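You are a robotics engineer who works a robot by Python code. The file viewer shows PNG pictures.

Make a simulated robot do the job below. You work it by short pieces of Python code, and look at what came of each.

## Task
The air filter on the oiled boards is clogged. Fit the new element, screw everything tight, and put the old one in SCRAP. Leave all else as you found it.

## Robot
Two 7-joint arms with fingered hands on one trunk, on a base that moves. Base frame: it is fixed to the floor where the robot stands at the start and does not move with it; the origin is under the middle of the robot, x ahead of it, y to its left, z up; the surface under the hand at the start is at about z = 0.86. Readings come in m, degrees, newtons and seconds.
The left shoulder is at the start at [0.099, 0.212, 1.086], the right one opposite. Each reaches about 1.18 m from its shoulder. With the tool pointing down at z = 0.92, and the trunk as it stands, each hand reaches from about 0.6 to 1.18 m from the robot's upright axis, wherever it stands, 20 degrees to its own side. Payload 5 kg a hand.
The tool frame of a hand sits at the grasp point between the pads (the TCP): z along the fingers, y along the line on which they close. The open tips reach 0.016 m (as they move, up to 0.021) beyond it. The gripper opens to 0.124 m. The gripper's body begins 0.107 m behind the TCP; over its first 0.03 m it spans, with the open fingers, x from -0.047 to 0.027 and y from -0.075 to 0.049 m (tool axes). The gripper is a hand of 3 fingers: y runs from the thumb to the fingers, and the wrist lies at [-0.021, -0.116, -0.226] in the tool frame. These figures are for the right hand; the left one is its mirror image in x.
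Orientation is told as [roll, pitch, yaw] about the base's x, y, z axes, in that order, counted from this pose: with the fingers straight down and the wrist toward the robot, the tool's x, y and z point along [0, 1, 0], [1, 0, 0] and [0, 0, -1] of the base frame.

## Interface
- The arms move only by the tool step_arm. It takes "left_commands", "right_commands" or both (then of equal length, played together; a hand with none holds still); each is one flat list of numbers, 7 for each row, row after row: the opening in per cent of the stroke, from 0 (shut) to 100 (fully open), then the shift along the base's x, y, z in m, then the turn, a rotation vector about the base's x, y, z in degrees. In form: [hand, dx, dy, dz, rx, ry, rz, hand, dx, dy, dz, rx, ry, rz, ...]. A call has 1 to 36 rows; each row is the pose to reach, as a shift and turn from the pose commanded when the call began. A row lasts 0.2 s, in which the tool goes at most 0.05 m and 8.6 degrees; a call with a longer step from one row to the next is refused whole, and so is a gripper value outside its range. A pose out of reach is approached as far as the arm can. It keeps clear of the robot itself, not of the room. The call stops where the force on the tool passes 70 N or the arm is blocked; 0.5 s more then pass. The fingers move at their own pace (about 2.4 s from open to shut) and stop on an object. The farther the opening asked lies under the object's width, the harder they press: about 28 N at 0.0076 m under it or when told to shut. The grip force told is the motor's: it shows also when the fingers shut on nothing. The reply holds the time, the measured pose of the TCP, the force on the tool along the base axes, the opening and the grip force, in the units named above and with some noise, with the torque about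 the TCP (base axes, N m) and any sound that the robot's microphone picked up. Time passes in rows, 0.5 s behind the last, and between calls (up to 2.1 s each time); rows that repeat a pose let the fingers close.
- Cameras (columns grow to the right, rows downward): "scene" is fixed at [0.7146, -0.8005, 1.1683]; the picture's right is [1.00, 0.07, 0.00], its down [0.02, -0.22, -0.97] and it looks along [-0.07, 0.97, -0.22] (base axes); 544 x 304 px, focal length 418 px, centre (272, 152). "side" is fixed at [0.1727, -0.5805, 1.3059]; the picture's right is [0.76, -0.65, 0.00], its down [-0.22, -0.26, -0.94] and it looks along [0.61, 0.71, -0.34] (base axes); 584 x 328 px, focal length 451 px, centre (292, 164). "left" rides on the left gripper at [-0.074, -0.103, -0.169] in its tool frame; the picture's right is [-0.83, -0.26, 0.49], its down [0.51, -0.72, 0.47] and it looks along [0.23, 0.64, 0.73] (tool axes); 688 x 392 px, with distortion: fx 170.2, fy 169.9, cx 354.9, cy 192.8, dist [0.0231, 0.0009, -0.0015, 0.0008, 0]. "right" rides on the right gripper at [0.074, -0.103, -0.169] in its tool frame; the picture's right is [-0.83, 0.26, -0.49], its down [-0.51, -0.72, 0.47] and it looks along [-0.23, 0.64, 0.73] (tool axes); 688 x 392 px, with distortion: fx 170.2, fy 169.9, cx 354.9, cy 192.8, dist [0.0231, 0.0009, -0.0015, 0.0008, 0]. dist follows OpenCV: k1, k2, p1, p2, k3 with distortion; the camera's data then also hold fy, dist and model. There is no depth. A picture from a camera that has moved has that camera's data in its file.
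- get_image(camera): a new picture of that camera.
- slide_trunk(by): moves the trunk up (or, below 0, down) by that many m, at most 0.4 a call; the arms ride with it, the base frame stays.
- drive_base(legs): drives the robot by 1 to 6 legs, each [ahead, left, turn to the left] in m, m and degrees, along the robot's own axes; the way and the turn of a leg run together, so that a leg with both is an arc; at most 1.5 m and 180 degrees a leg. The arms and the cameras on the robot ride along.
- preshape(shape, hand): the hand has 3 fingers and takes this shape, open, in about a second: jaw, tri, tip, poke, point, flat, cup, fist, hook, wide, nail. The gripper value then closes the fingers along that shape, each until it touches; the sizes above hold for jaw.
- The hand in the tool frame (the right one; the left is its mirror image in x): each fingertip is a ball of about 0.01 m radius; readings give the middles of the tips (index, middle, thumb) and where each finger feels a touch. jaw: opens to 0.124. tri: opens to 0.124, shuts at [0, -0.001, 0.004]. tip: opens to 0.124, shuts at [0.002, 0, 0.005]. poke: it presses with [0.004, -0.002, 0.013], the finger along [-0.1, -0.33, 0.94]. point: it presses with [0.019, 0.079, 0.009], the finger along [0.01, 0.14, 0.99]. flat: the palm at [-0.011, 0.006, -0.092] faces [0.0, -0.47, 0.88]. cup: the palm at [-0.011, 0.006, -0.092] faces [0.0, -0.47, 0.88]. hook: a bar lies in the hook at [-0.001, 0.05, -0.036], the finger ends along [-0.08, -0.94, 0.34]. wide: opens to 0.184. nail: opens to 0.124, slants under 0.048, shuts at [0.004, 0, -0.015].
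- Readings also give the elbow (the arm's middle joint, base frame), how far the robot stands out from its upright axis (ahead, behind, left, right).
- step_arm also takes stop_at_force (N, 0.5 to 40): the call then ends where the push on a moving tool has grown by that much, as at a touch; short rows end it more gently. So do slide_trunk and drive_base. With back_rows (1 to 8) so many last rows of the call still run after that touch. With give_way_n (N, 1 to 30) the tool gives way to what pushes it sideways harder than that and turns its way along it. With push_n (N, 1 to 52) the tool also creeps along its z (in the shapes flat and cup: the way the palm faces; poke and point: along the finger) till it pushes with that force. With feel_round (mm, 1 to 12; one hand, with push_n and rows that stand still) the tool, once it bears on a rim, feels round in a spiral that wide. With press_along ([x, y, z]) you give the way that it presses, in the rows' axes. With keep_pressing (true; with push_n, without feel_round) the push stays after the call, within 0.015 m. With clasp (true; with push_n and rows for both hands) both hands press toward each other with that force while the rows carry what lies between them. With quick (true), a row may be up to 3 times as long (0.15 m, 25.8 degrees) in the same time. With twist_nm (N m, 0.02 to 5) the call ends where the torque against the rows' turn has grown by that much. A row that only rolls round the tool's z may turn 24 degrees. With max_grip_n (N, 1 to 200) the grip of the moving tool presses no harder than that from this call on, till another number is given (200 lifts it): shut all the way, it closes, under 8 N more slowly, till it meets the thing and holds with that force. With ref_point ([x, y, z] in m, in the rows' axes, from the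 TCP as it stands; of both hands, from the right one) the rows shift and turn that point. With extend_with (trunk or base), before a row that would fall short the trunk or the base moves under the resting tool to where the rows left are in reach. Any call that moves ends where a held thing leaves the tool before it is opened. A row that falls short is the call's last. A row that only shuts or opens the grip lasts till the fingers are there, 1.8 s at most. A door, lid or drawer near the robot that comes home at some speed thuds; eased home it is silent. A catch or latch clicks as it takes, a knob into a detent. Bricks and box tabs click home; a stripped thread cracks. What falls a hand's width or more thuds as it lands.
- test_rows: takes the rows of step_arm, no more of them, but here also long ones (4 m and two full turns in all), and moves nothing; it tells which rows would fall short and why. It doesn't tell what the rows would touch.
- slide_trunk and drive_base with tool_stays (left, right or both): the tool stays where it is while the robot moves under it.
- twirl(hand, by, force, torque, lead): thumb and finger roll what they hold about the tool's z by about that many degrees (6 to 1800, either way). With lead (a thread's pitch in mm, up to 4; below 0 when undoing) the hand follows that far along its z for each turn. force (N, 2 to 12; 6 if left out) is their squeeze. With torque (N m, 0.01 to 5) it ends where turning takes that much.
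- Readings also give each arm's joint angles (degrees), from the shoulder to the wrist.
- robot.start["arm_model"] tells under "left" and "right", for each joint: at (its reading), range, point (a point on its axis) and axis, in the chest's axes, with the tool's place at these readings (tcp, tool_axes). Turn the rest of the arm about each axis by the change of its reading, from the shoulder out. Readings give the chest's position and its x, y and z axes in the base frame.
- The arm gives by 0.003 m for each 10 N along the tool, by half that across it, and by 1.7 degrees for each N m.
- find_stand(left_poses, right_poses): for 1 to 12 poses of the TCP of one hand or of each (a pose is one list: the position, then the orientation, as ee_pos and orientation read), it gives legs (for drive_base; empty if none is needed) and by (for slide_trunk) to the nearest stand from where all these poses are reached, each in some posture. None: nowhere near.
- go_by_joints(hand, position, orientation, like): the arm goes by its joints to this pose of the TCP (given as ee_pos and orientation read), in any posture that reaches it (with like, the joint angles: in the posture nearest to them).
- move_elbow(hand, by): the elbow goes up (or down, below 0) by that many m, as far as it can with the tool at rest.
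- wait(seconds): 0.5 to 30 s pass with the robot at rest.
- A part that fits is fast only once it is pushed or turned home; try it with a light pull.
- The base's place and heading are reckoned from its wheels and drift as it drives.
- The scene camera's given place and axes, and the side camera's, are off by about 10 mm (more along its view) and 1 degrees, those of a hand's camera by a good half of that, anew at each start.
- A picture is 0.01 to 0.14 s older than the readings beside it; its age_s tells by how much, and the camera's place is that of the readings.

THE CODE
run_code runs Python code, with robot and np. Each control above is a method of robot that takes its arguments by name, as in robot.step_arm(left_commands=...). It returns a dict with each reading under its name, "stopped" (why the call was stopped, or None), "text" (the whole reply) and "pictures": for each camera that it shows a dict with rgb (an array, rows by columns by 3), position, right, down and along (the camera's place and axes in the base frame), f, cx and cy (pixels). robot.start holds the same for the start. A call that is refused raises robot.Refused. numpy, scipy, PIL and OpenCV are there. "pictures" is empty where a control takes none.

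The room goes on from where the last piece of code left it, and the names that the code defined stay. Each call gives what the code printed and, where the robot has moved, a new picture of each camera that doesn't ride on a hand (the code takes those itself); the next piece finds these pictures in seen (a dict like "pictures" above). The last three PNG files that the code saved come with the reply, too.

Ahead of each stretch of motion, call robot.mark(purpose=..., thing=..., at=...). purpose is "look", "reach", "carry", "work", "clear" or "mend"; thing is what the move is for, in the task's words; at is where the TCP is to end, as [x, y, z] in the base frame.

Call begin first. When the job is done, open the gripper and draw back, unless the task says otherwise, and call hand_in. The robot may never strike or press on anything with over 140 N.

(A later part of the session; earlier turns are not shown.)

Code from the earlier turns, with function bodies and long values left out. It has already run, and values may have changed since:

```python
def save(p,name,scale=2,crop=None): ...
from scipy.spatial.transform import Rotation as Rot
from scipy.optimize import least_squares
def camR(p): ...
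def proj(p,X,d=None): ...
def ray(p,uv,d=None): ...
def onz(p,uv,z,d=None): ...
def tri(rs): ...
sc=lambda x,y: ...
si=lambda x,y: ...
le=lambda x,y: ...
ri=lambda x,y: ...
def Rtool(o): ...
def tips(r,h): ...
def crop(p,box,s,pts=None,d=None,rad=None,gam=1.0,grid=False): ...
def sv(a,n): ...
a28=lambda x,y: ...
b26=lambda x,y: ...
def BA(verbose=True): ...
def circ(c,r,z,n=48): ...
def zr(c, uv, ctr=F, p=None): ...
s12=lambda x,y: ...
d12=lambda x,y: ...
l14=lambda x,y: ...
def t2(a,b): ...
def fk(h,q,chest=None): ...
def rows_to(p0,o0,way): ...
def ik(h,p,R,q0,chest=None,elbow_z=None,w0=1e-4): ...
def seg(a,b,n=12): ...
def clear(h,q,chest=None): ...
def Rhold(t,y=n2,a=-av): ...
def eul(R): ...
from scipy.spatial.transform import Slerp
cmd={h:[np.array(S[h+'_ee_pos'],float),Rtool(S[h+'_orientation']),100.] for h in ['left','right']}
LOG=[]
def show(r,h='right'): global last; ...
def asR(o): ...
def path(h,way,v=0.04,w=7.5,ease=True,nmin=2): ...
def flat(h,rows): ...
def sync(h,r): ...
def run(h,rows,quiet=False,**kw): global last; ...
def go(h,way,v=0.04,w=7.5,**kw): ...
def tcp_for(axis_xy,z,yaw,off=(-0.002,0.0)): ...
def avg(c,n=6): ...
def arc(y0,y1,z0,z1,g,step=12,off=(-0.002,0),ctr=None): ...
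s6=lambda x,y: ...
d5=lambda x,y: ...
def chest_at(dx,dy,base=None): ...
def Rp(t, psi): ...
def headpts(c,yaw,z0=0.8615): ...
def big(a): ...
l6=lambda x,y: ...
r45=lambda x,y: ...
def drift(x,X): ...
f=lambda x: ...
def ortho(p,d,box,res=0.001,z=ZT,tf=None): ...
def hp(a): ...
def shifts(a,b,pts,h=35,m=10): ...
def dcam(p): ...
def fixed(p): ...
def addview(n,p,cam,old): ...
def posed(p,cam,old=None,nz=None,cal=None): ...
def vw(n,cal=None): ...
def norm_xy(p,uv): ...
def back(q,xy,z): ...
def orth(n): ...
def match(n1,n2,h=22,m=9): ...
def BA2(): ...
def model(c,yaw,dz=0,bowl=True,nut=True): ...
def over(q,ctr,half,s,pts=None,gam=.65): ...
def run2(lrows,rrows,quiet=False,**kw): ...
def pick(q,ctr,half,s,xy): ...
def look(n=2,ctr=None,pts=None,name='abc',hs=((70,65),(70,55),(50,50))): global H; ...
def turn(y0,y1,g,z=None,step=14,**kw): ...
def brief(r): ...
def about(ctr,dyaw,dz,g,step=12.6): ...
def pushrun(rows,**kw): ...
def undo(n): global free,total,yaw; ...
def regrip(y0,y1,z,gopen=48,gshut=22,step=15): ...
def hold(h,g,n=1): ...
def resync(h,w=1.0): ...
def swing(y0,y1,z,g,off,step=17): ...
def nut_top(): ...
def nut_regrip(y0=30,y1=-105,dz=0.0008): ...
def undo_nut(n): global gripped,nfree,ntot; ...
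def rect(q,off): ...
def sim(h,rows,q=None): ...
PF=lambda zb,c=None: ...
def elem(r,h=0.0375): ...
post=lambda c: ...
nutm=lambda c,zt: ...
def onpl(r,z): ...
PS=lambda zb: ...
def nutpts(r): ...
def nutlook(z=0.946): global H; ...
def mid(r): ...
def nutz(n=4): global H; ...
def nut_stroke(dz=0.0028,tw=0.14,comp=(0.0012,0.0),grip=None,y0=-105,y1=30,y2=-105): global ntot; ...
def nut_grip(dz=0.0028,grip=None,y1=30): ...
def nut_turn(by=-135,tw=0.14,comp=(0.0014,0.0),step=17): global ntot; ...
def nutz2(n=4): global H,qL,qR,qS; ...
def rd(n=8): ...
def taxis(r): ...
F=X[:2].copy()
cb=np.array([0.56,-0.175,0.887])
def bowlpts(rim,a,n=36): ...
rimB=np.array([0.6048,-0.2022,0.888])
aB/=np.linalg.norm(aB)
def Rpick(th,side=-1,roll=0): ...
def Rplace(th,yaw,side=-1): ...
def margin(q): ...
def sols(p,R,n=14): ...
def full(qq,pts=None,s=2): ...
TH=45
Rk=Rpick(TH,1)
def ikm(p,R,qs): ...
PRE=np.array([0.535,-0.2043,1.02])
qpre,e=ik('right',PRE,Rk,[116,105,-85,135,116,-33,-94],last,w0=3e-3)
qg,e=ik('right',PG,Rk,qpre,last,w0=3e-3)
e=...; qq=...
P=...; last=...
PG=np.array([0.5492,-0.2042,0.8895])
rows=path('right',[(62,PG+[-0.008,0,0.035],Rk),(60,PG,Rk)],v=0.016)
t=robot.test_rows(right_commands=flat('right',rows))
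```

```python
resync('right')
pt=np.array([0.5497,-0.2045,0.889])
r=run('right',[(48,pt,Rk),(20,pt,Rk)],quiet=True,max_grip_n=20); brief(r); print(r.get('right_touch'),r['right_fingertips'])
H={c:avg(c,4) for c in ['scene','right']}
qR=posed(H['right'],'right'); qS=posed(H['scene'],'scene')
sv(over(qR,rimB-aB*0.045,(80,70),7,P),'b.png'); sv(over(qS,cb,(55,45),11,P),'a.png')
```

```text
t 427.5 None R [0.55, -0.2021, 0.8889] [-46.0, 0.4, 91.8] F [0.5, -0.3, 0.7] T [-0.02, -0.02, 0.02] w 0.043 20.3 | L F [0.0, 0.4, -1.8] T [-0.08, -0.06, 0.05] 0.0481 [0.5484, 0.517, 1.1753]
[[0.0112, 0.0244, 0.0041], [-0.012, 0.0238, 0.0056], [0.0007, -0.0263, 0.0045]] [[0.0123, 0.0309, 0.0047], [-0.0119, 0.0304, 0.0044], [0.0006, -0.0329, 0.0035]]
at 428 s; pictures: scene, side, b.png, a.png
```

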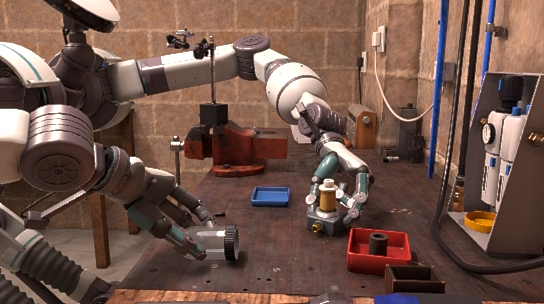

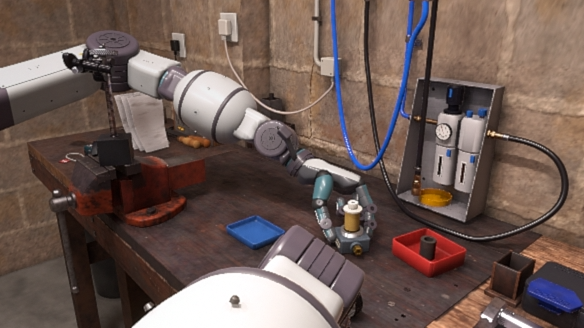

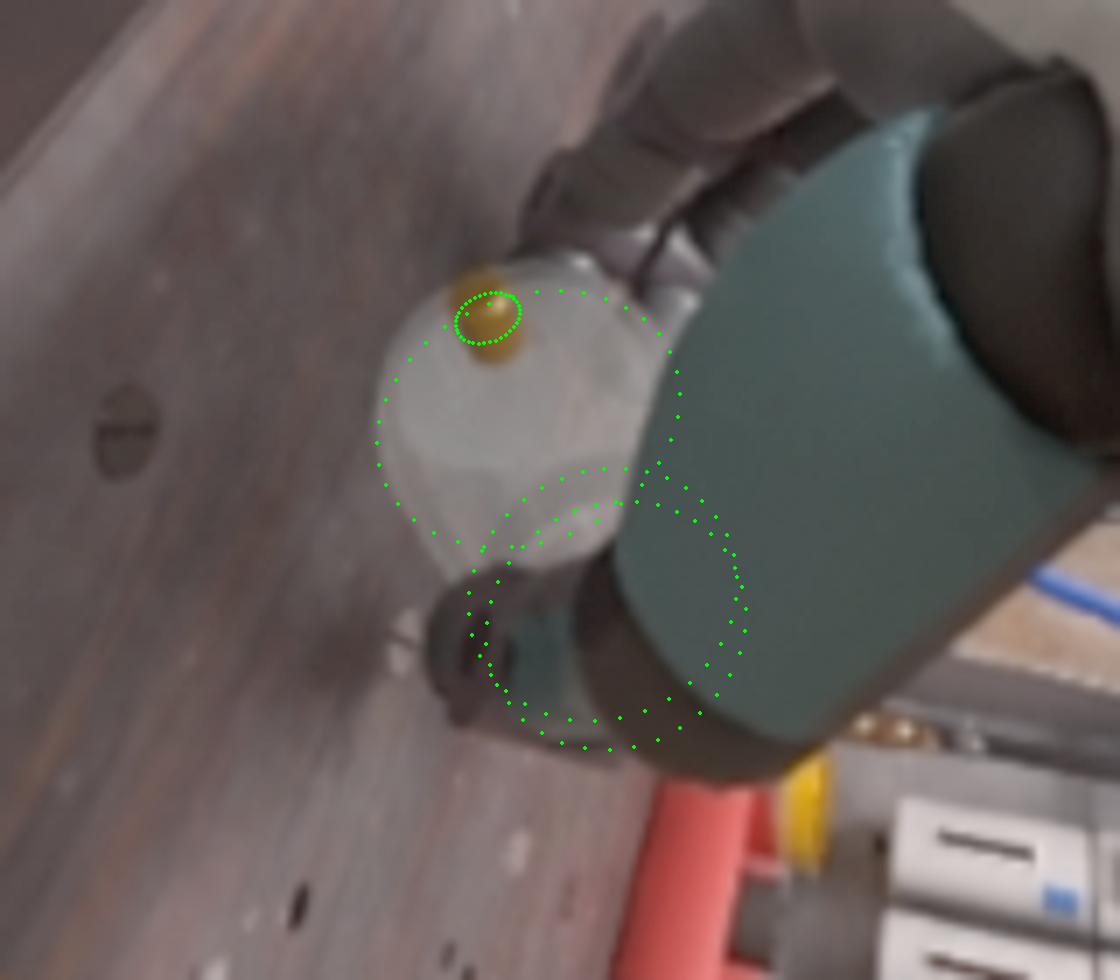

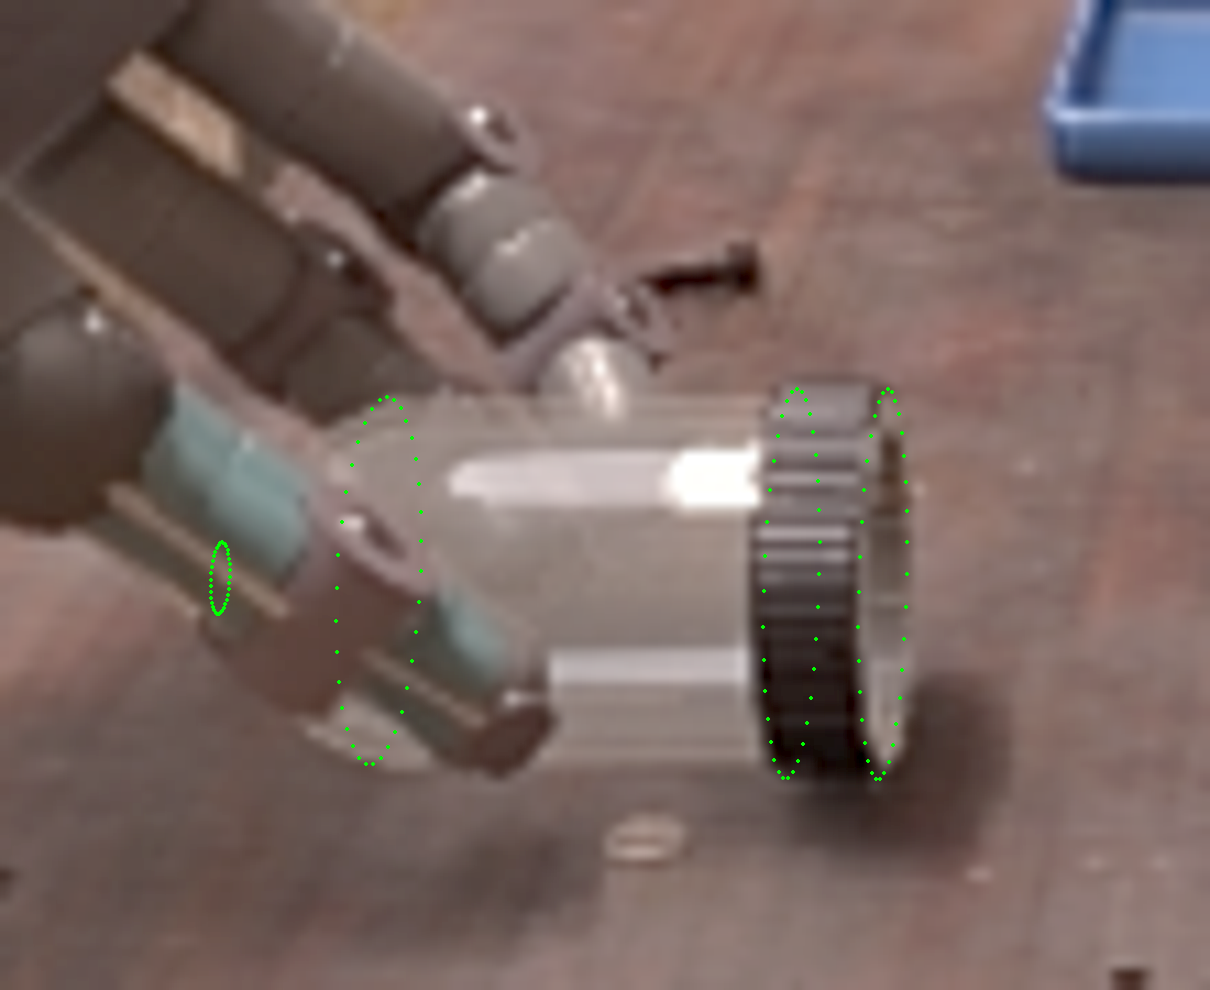

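```python
Rn=Rtool(last['right_orientation']); pn=np.array(last['right_ee_pos'])
RIM=Rn.T@(rimB-pn); AXB=Rn.T@aB; print(RIM,AXB)
def align(R,a_tool,to=np.array([0,0,-1.])):
    v=R@a_tool; ax=np.cross(v,to); s=np.linalg.norm(ax)
    return Rot.from_rotvec(ax/s*np.arcsin(s)).as_matrix()@R if s>1e-9 else R
Rq=align(Rplace(TH,15,1),AXB)
PA=np.r_[F,0.972]-Rq@RIM; print(PA,eul(Rq))
resync('right'); sl=Slerp([0,1],Rot.from_matrix([cmd['right'][1],Rq]))
way=[(20,pn+[0.002,0,0.035],sl(0.02).as_matrix()),(20,np.array([0.61,-0.175,1.0]),sl(0.35).as_matrix()),(20,np.array([0.70,-0.115,1.04]),sl(0.82).as_matrix()),(20,PA,Rq)]
rows=path('right',way,v=0.022,w=6); print(len(rows))
for g,p_,R_ in rows[::2]: print((p_+R_@RIM).round(3),end=' ')
t=robot.test_rows(right_commands=flat('right',rows)); print(t['text'][:200])
if 'every row' in t['text']:
    robot.mark(purpose='carry',thing='filter bowl: turn it mouth down and bring it over the new element',at=[float(v) for v in PA])
    r=run('right',rows,quiet=True); brief(r); print(r.get('right_touch'),r['right_elbow'],r['right_joint angles'])
    def bowl_now():
        Rn=Rtool(last['right_orientation']); pn=np.array(last['right_ee_pos']); return pn+Rn@RIM,Rn@AXB
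    H={c:avg(c,4) for c in ['scene','right','left','side']}
    qL,qR,qS,qD=[posed(H[c],c) for c in ['left','right','scene','side']]
    P=bowlpts(*bowl_now()); cc=np.r_[F,0.98]
    sv(over(qL,cc,(75,85),6,P),'a.png'); sv(over(qR,cc,(75,70),7,P),'b.png'); sv(over(qS,cc,(45,60),9,P),'c.png')
```

```text
[-0.03738978 -0.00181493  0.04003212] [-0.70535903 -0.0018498   0.70884781]
[ 0.75563566 -0.06951372  1.02675325] [44.85865464 -0.1059856  15.00013073]
24
[ 0.605 -0.203  0.898] [ 0.607 -0.203  0.921] [ 0.613 -0.205  0.938] [ 0.628 -0.201  0.955] [ 0.647 -0.193  0.968] [ 0.662 -0.183  0.975] [ 0.675 -0.171  0.981] [ 0.687 -0.156  0.986] [ 0.701 -0.138  0.988] [ 0.715 -0.118  0.986] [ 0.732 -0.096  0.981] [ 0.748 -0.076  0.975] every row is in reach
right fingertips at the last pose, as now bent (base frame): [[0.782, -0.05, 1.031], [0.787, -0.067, 1.014], [0.723, -0.077, 1.024]]
t 432.9 None R [0.7565, -0.0716, 1.0251] [44.8, -0.4, 15.3] F [0.1, 0.1, -0.5] T [0.05, -0.03, -0.03] w 0.0426 20.2 | L F [0.0, -0.5, -0.9] T [-0.01, 0.03, 0.04] 0.0481 [0.5484, 0.517, 1.1753]
[[0.0106, 0.0244, 0.0026], [-0.0115, 0.0234, 0.0069], [0.0007, -0.0265, 0.0039]] [0.3081, -0.475, 1.071] [118.4, 68.0, -69.8, 101.9, 115.3, -53.0, 27.8]
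at 433 s; pictures: scene, side, a.png, b.png, c.png
```

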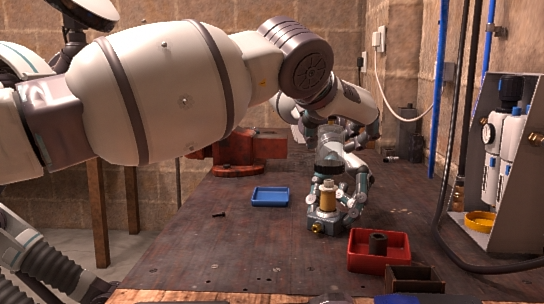

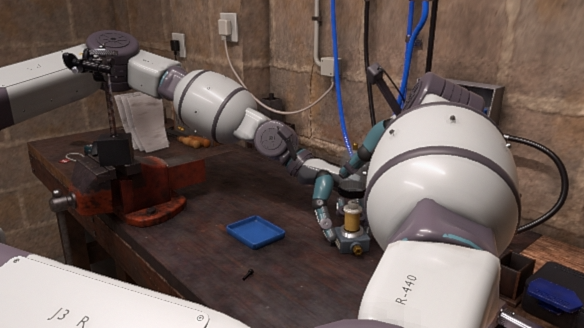

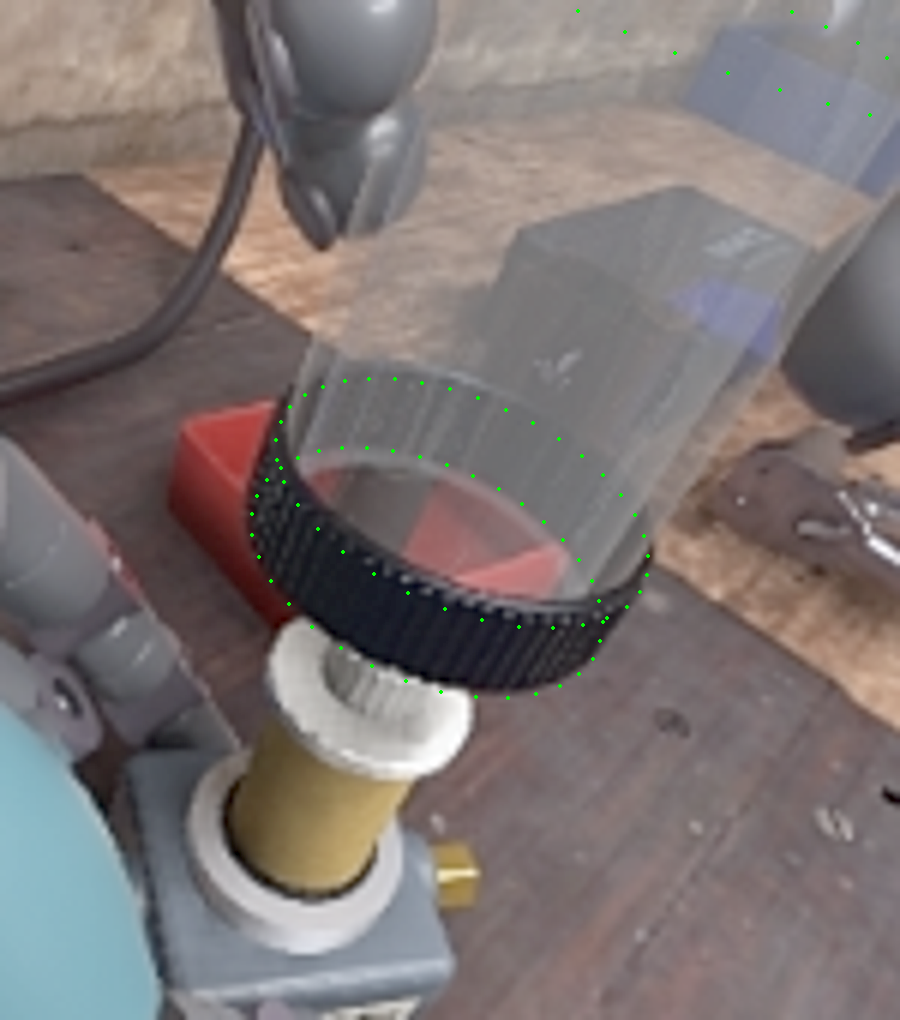

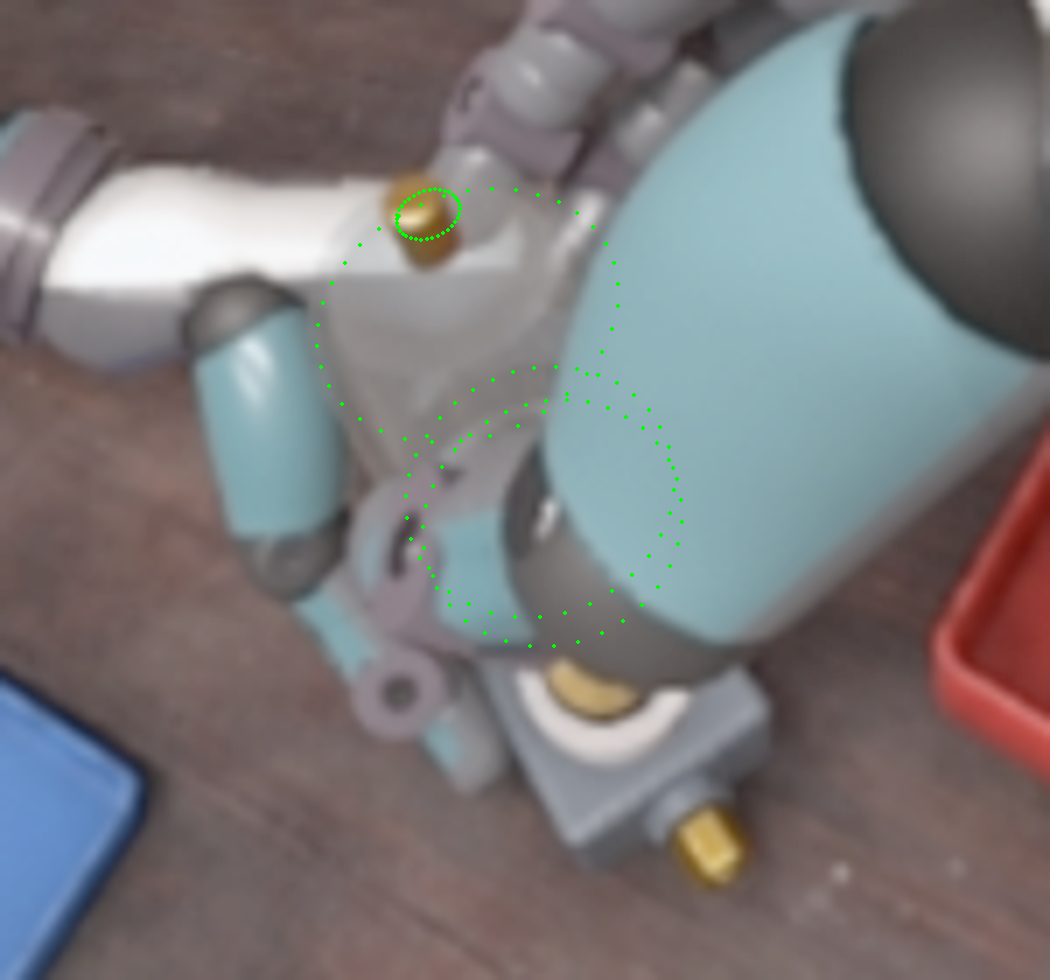

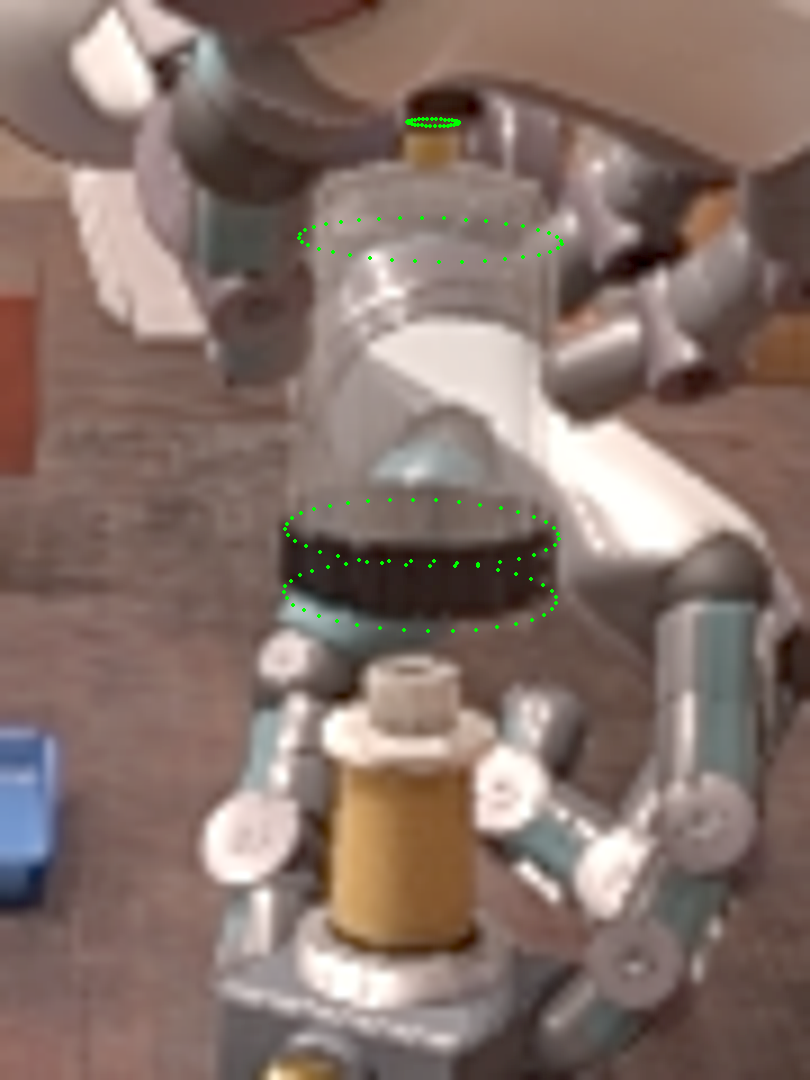

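```python
H={c:avg(c,8) for c in ['scene','right','left','side']}
qL,qR,qS,qD=[posed(H[c],c) for c in ['left','right','scene','side']]
c1=np.r_[F,0.945]
sv(over(qL,c1,(52,62),10),'a.png'); sv(over(qD,np.r_[F,0.97],(30,45),12),'b.png'); sv(over(qS,cc,(26,56),11),'c.png')
```

```text
at 433 s; pictures: a.png, b.png, c.png
```

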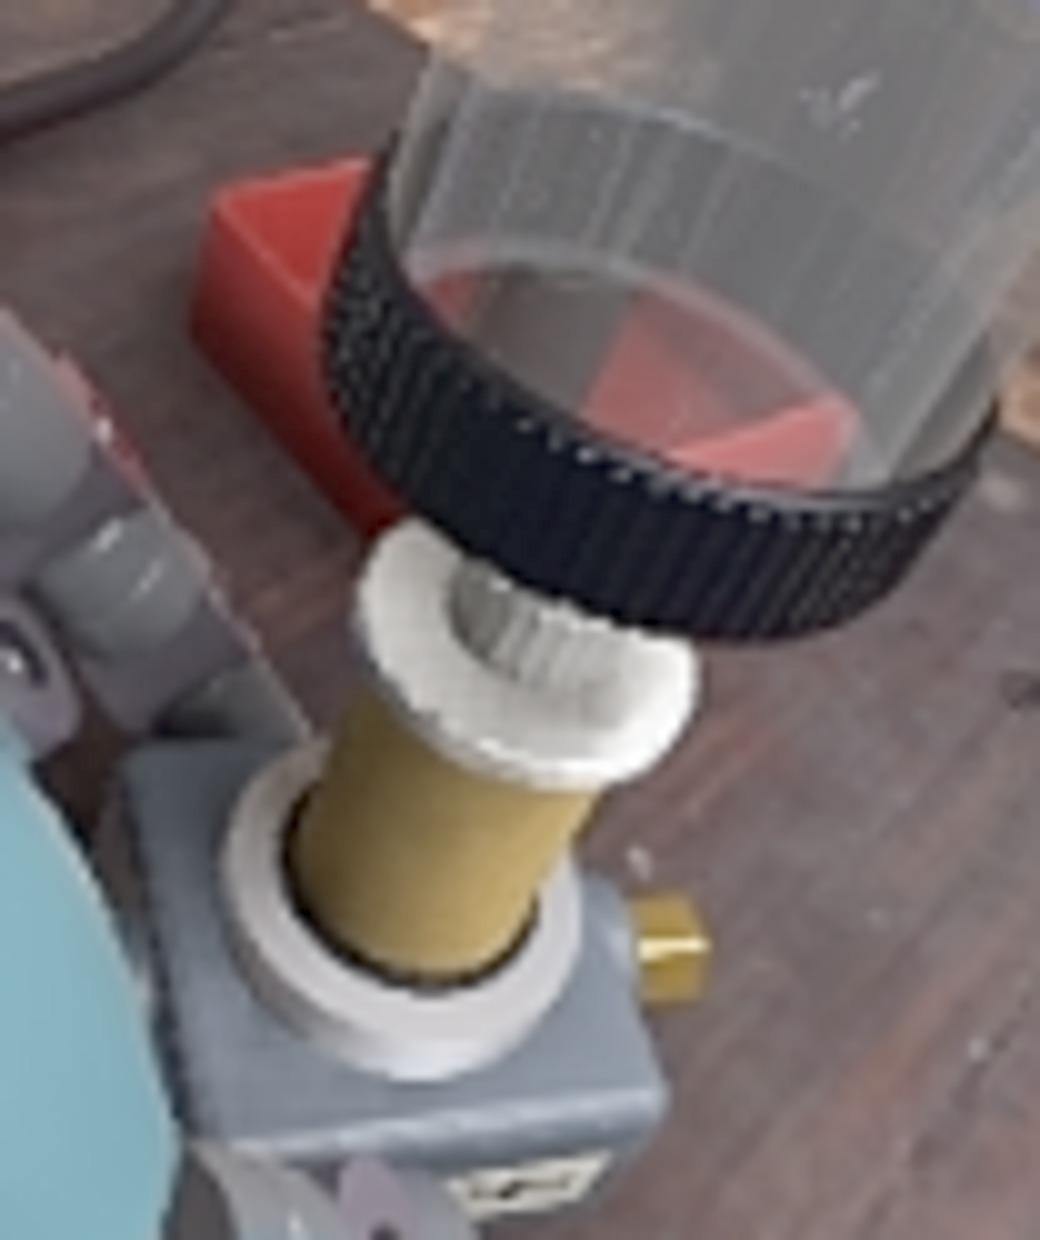

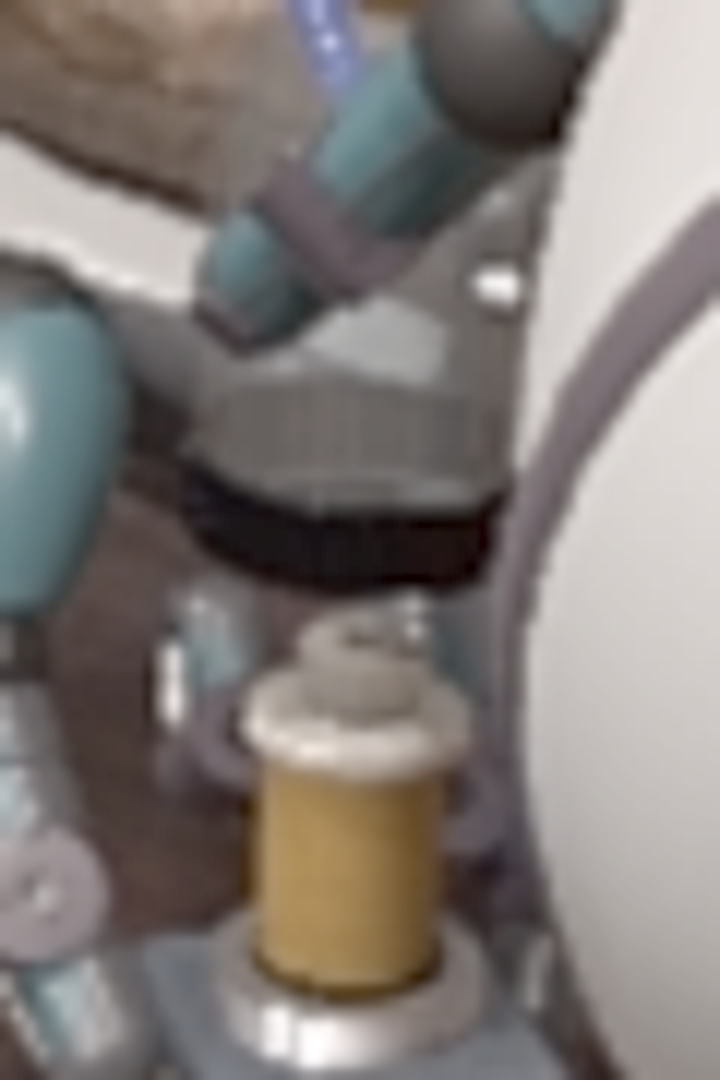

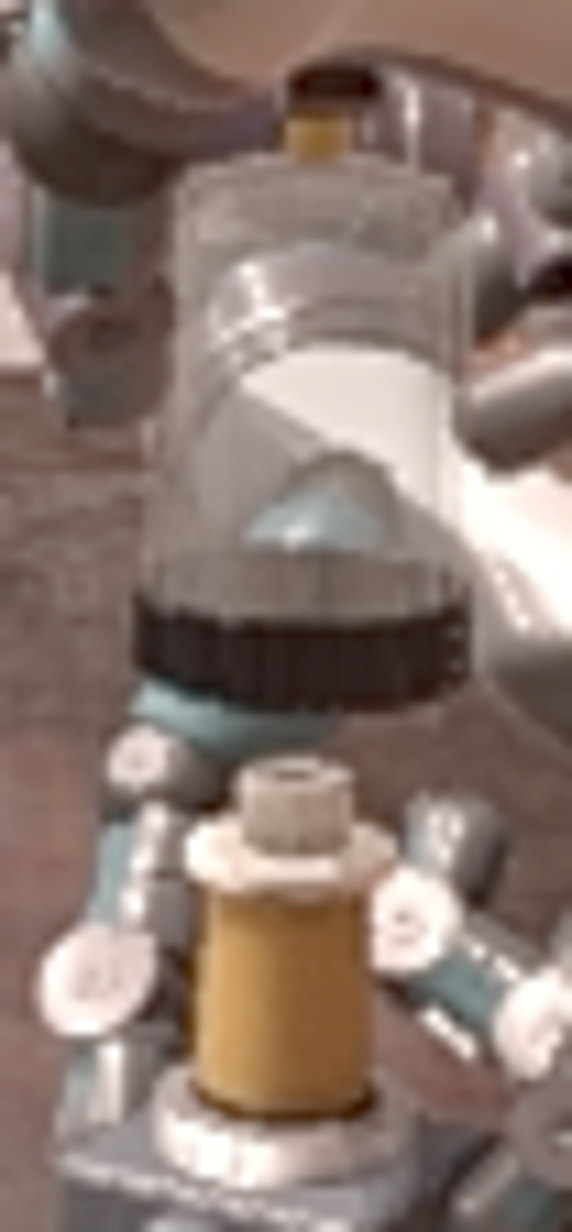

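```python
def cdist(rayv,c,a,r):
    C,v=rayv; e1=np.cross(a,[1,0,0]); e1/=np.linalg.norm(e1); e2=np.cross(a,e1)
    t=np.linspace(0,2*np.pi,720,endpoint=False); Xs=c+r*(np.outer(np.cos(t),e1)+np.outer(np.sin(t),e2))
    d=np.linalg.norm(np.cross(Xs-C,v),axis=1); i=d.argmin(); 
    tg=np.cross(a,Xs[i]-c); n=np.cross(v,tg); n/=np.linalg.norm(n); return (Xs[i]-C)@n
def sil(rayv,c,a,r):
    C,v=rayv; n=np.cross(v,a); n/=np.linalg.norm(n); return abs((c-C)@n)-r
def pdist(rayv,X):
    C,v=rayv; w=X-C; return w-(w@v)*v
L=lambda xy:pick(qL,c1,(52,62),10,xy); Sx=lambda xy:pick(qS,cc,(26,56),11,xy); Dx=lambda xy:pick(qD,np.r_[F,0.97],(30,45),12,xy)
rim_o=[L(x) for x in [(322,350),(335,420),(375,478),(420,520),(500,575),(580,610),(660,633),(740,644),(810,635),(865,608),(900,575)]]+[Sx((300,712)),Dx((350,592))]
rim_i=[L(x) for x in [(430,280),(500,262),(580,265),(660,285),(740,325),(820,385)]]
top_o=[L(x) for x in [(520,425),(585,458),(655,490),(730,510),(820,520),(900,515)]]
sils=[Sx((132,630)),Sx((475,640)),Dx((180,495)),L((350,240)),L((950,500))]
drains=[Sx((319,115)),pick(qR,cc,(75,70),7,(418,205))]
rb,ab=bowl_now()
def fB(x):
    c=x[:3]; a=np.r_[x[3:5],-1.]; a/=np.linalg.norm(a); ro,ri,h=x[5:8]
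    res=[cdist(r_,c,a,ro) for r_ in rim_o]+[cdist(r_,c,a,ri) for r_ in rim_i]+[cdist(r_,c-a*h,a,ro) for r_ in top_o]+[sil(r_,c,a,ro) for r_ in sils]
    for r_ in drains: res+=list(pdist(r_,c-a*0.096))
    return np.array(res)*1000
s=least_squares(fB,np.r_[rb,0,0,0.027,0.0225,0.014],diff_step=None,x_scale=[.001]*3+[.01]*2+[.001]*3,jac='3-point')
print('model',rb.round(4),ab.round(3)); print('fit',s.x.round(4),np.round(s.fun,1)); xB=s.x
fl=[L(x) for x in [(357,600),(372,545),(375,665),(440,745),(520,783),(590,790),(655,765),(695,690)]]
fls=[Sx((185,850)),Sx((398,855)),Dx((243,715)),Dx((472,725))]
bo=[L(x) for x in [(222,870),(245,800),(240,925),(580,910),(565,865)]]; bos=[Sx((153,1105)),Sx((415,1120)),Dx((218,985)),Dx((487,975))]
holes=[Sx((295,773)),Dx((362,640))]
def fH(x):
    a=np.r_[x[2:4],1.]; a/=np.linalg.norm(a); c=np.r_[x[:2],0.9005]; at=lambda z:c+a*(z-0.9005)
    res=[cdist(r_,at(x[6]),a,x[4]) for r_ in fl]+[sil(r_,c,a,x[4]) for r_ in fls]+[cdist(r_,c,a,x[5]) for r_ in bo]+[sil(r_,c,a,x[5]) for r_ in bos]
    for r_ in holes: res+=list(pdist(r_,at(0.9543)))
    return np.array(res)*1000
s=least_squares(fH,np.r_[F,0,0,0.018,0.021,0.94],x_scale=[.001]*2+[.01]*2+[.001]*3,jac='3-point'); print('head',s.x.round(4),np.round(s.fun,1)); xH=s.x
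```

```text
model [ 0.7547 -0.0704  0.9703] [ 0.005  0.    -1.   ]
fit [ 7.544e-01 -6.860e-02  9.718e-01  4.000e-04  1.340e-02  2.700e-02
  2.280e-02  1.360e-02] [-0.1  0.1 -0.  -0.2 -0.3 -0.5 -0.6 -0.4 -0.5 -0.6 -0.2 -0.7 -1.4 -0.6
 -0.4 -0.1  0.3  0.4  0.8  0.2 -0.   0.1 -0.1 -0.2 -0.   0.6  0.9  2.2
  0.1 -0.4  0.2  0.6  4.   0.7 -0.2  0.3]
head [ 0.7541 -0.0698 -0.014   0.0079  0.0177  0.0213  0.9427] [ 0.4 -0.4  0.6 -0.1 -0.4 -0.4 -0.1 -0.1 -0.6  0.1  0.4 -0.2 -0.4  0.8
 -0.1 -0.1  0.5  0.6  0.3 -0.4  0.2 -0.7 -0.  -0.2  0.1  0.2  0.4]
at 433 s; pictures: none, as the robot has not moved
```

```python
F=np.array([0.7540,-0.0696])
Rn=Rtool(last['right_orientation']); pn=np.array(last['right_ee_pos'])
RIM=Rn.T@(xB[:3]-pn); AXB=Rn.T@np.array([0.002,0.007,-1.0]); AXB/=np.linalg.norm(AXB)
Rq=align(Rn,AXB); PB=np.r_[F,0.9055]-Rq@RIM; print(PB,eul(Rq))
resync('right')
robot.mark(purpose='carry',thing='filter bowl: lower it over the element onto the boss',at=[float(v) for v in PB-[0,0,0.006]])
rows=path('right',[(20,PB+[0,0,0.05],Rq),(20,PB,Rq)],v=0.008)
r=run('right',rows,quiet=True,stop_at_force=3); brief(r); print(r.get('right_touch'),r['right_elbow'])
H={c:avg(c,6) for c in ['scene','right','left','side']}
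qL,qR,qS,qD=[posed(H[c],c) for c in ['left','right','scene','side']]
rb,ab=bowl_now(); print(rb,ab)
P=np.vstack([bowlpts(rb,ab)[:72],circ(F,0.0213,0.9005)]); c2=np.r_[F,0.915]
sv(np.hstack([over(qL,c2,(38,42),10),over(qL,c2,(38,42),10,P)]),'a.png'); sv(np.hstack([over(qD,c2,(26,30),14),over(qD,c2,(26,30),14,P)]),'b.png'); sv(np.hstack([over(qS,c2,(26,30),14),over(qS,c2,(26,30),14,P)]),'c.png')
```

```text
[ 0.75621122 -0.07217706  0.95884653] [44.44338746 -0.18363565 15.30181629]
t 435.9 None R [0.7563, -0.07, 0.9588] [44.8, -0.4, 15.3] F [0.0, 0.2, -0.1] T [0.0, 0.0, 0.0] w 0.0426 19.8 | L F [-0.1, -0.9, 0.1] T [0.0, 0.01, 0.04] 0.0481 [0.5484, 0.517, 1.1753]
[[0.0108, 0.0238, 0.004], [-0.0114, 0.0247, 0.0055], [0.0016, -0.0257, 0.0035]] [0.3007, -0.4769, 1.0496]
[ 0.75419545 -0.06704957  0.9054685 ] [ 0.00199995  0.00699981 -0.9999735 ]
at 436 s; pictures: scene, side, a.png, b.png, c.png
```

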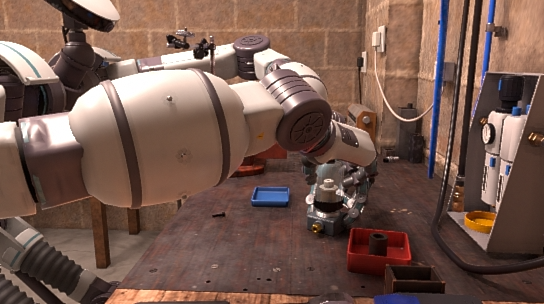

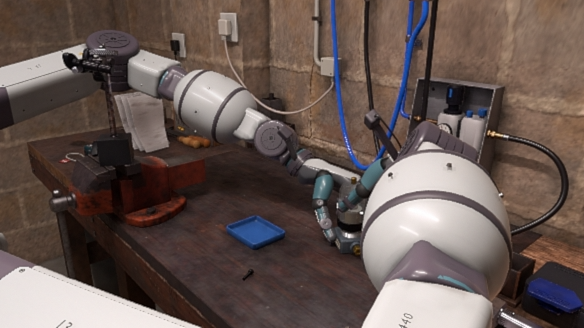

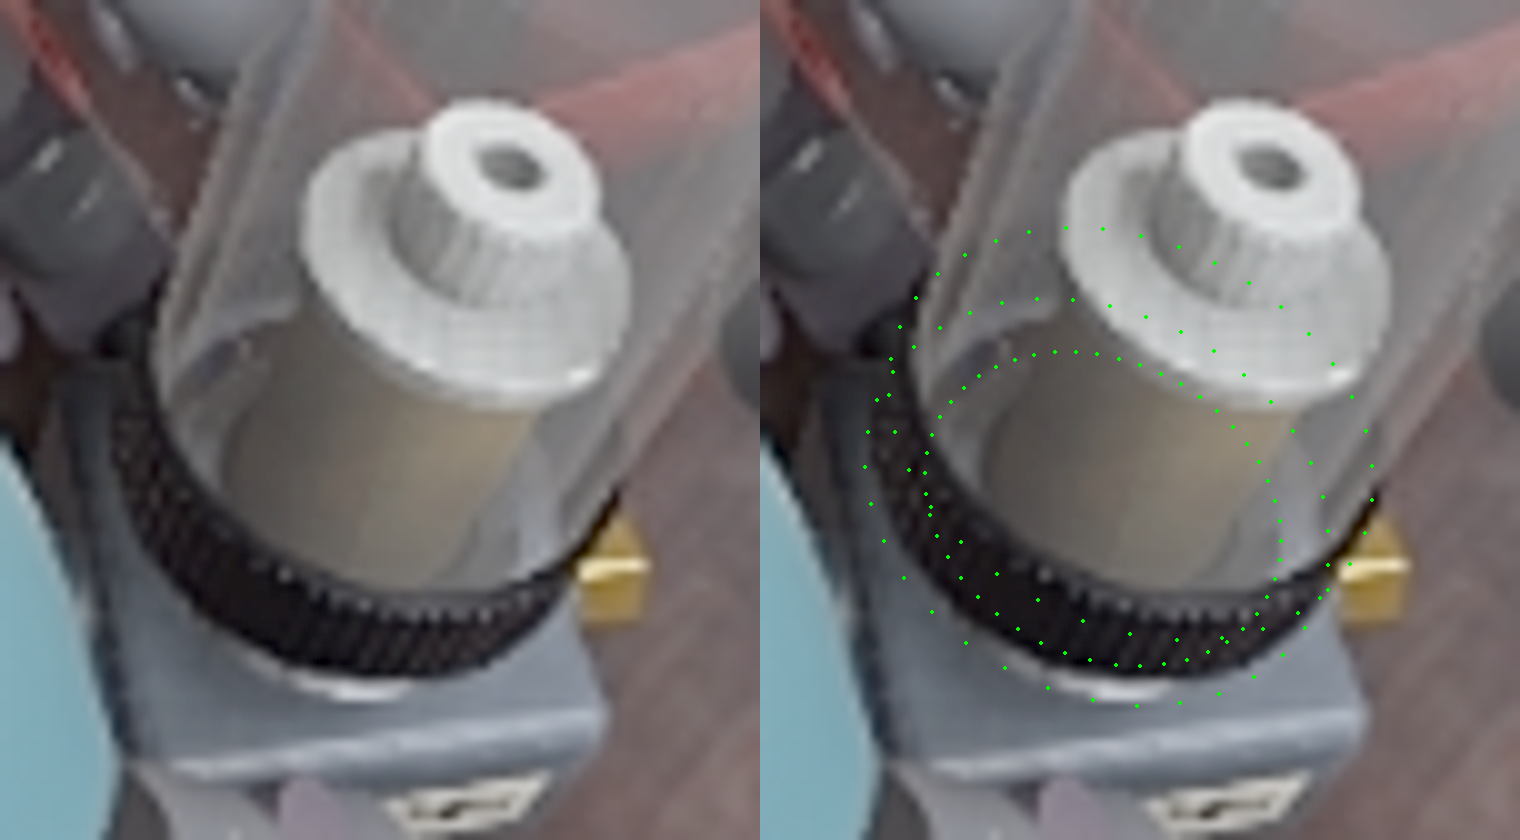

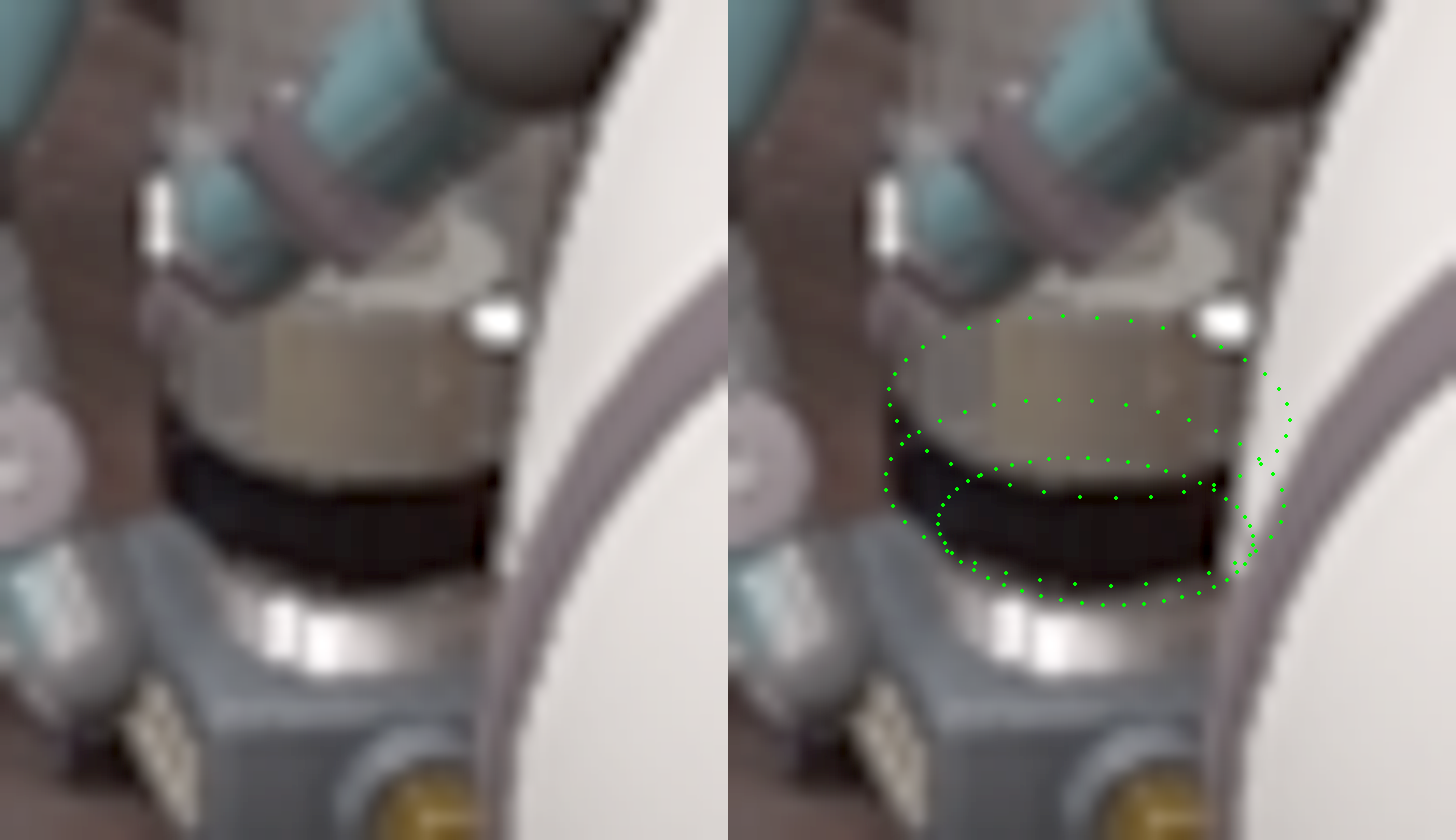

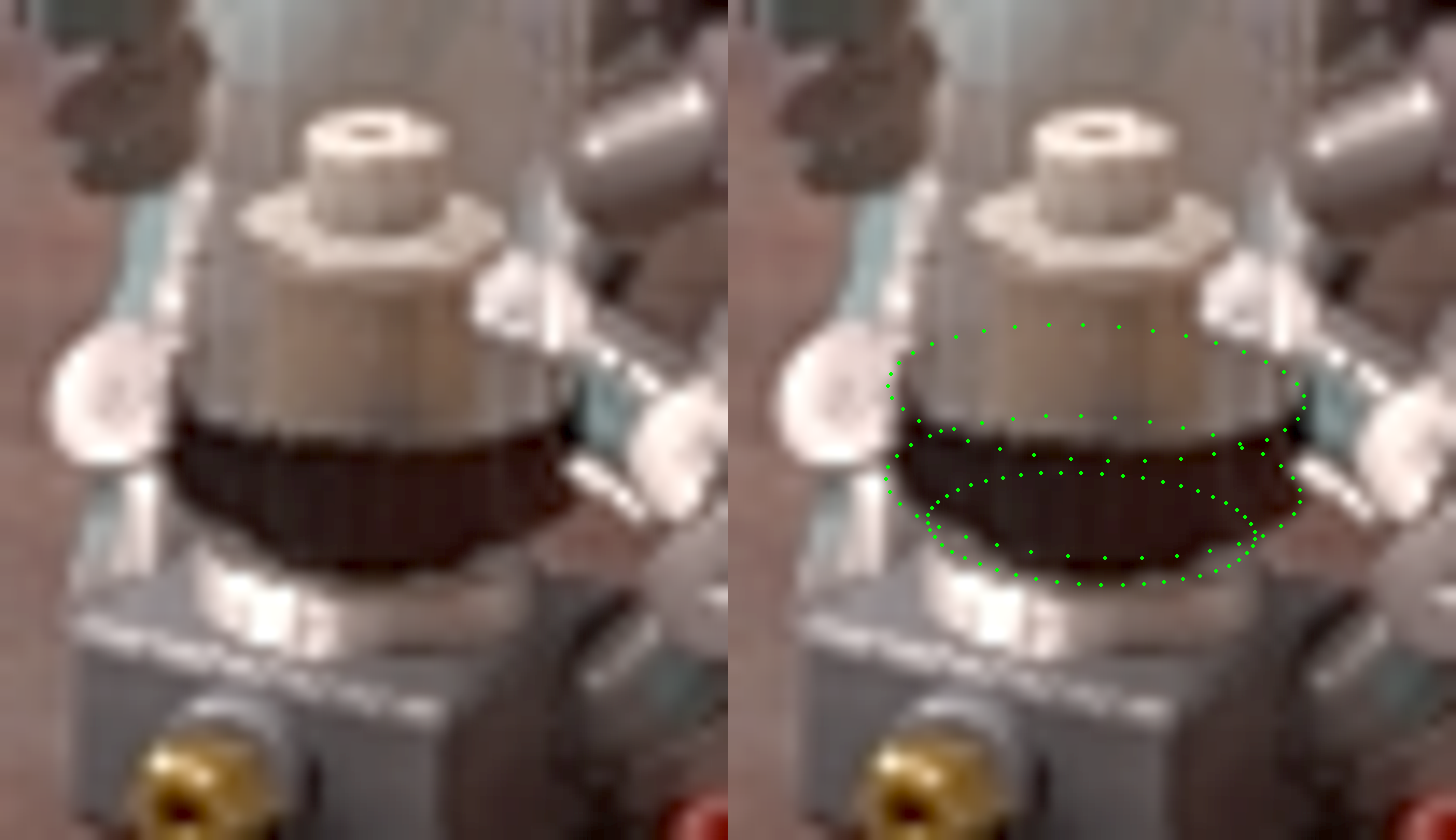

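```python
L=lambda xy:pick(qL,c2,(38,42),10,xy); Sx=lambda xy:pick(qS,c2,(26,30),14,xy); Dx=lambda xy:pick(qD,c2,(26,30),14,xy)
rim_o=[L(x) for x in [(112,460),(130,530),(180,590),(250,640),(330,672),(410,682),(490,662),(545,620)]]+[Sx((375,572)),Dx((365,595))]
top_o=[L(x) for x in [(285,572),(340,597),(400,612),(460,615),(510,603)]]+[Sx((375,445)),Dx((365,490))]
sils=[Sx((168,450)),Sx((580,450)),Dx((163,460)),L((140,330)),L((610,515))]
def fB2(x):
    c=x[:3]; a=np.r_[x[3:5],-1.]; a/=np.linalg.norm(a); ro,h=0.027,0.0136
    res=[cdist(r_,c,a,ro) for r_ in rim_o]+[cdist(r_,c-a*h,a,ro) for r_ in top_o]+[sil(r_,c,a,ro) for r_ in sils]
    return np.r_[np.array(res)*1000,(x[3:5]-[0.002,0.007])*60]
s=least_squares(fB2,np.r_[rb,0,0],x_scale=[.001]*3+[.01]*2,jac='3-point'); print(s.x.round(4),np.round(s.fun,1)); xB=s.x
print(tri([L((508,168)),Sx((372,132))]))
```

```text
[ 7.551e-01 -6.900e-02  9.059e-01  7.000e-04  1.140e-02] [ 0.2  0.5 -0.2 -0.5 -0.5 -0.2 -0.   0.3  1.4  1.4 -0.2 -0.1 -0.   0.1
 -0.1 -1.7 -0.3 -0.4 -0.3  1.3  0.1 -0.4 -0.1  0.3]
(array([ 0.75379567, -0.07026905,  0.95460209]), [0.3, 0.3])
at 436 s; pictures: none, as the robot has not moved
```

```python
Rn=Rtool(last['right_orientation']); pn=np.array(last['right_ee_pos'])
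RIM=Rn.T@(xB[:3]-pn)
resync('right'); p_=cmd['right'][0]; R_=cmd['right'][1]
d=np.array([-0.001,-0.0008,0])
rows=[(20,p_+d*min(1,(i+1)/2)+[0,0,-0.0013*(i+1)],R_) for i in range(9)]
r=run('right',rows,quiet=True,stop_at_force=3); brief(r); print(r.get('right_touch'))
def bowl_look(n=6):
    global H,qL,qR,qS,qD
    H={c:avg(c,n) for c in ['scene','right','left','side']}
    qL,qR,qS,qD=[posed(H[c],c) for c in ['left','right','scene','side']]
    sv(over(qL,c2,(45,55),9),'a.png'); sv(np.hstack([over(qS,np.r_[F,0.935],(30,45),12),over(qD,np.r_[F,0.935],(30,45),12)]),'c.png')
print(bowl_now()); bowl_look()
```

```text
t 438.4 stopped in row 9 (right hand): the force on the tool changed by as much as was asked; the commanded pose now lies on the row's line, as far along as the tool got R [0.7553, -0.0735, 0.9522] [44.6, -0.3, 15.1] F [0.5, -0.6, 0.6] T [-0.02, 0.06, -0.02] w 0.0426 20.2 | L F [-0.6, 0.8, -0.5] T [0.02, 0.02, 0.02] 0.0481 [0.5484, 0.517, 1.1753]
    {'stopped in row 9 (right hand)': "the force on the tool changed by as much as was asked; the commanded pose now lies on the row's line, as far along as the tool got"}
[[0.011, 0.0237, 0.0026], [-0.0107, 0.0241, 0.006], [0.0013, -0.0258, 0.0039]]
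(array([ 0.75407004, -0.07269304,  0.89929154]), array([ 0.00124874,  0.00316807, -0.9999942 ]))
at 438 s; pictures: scene, side, a.png, c.png
```

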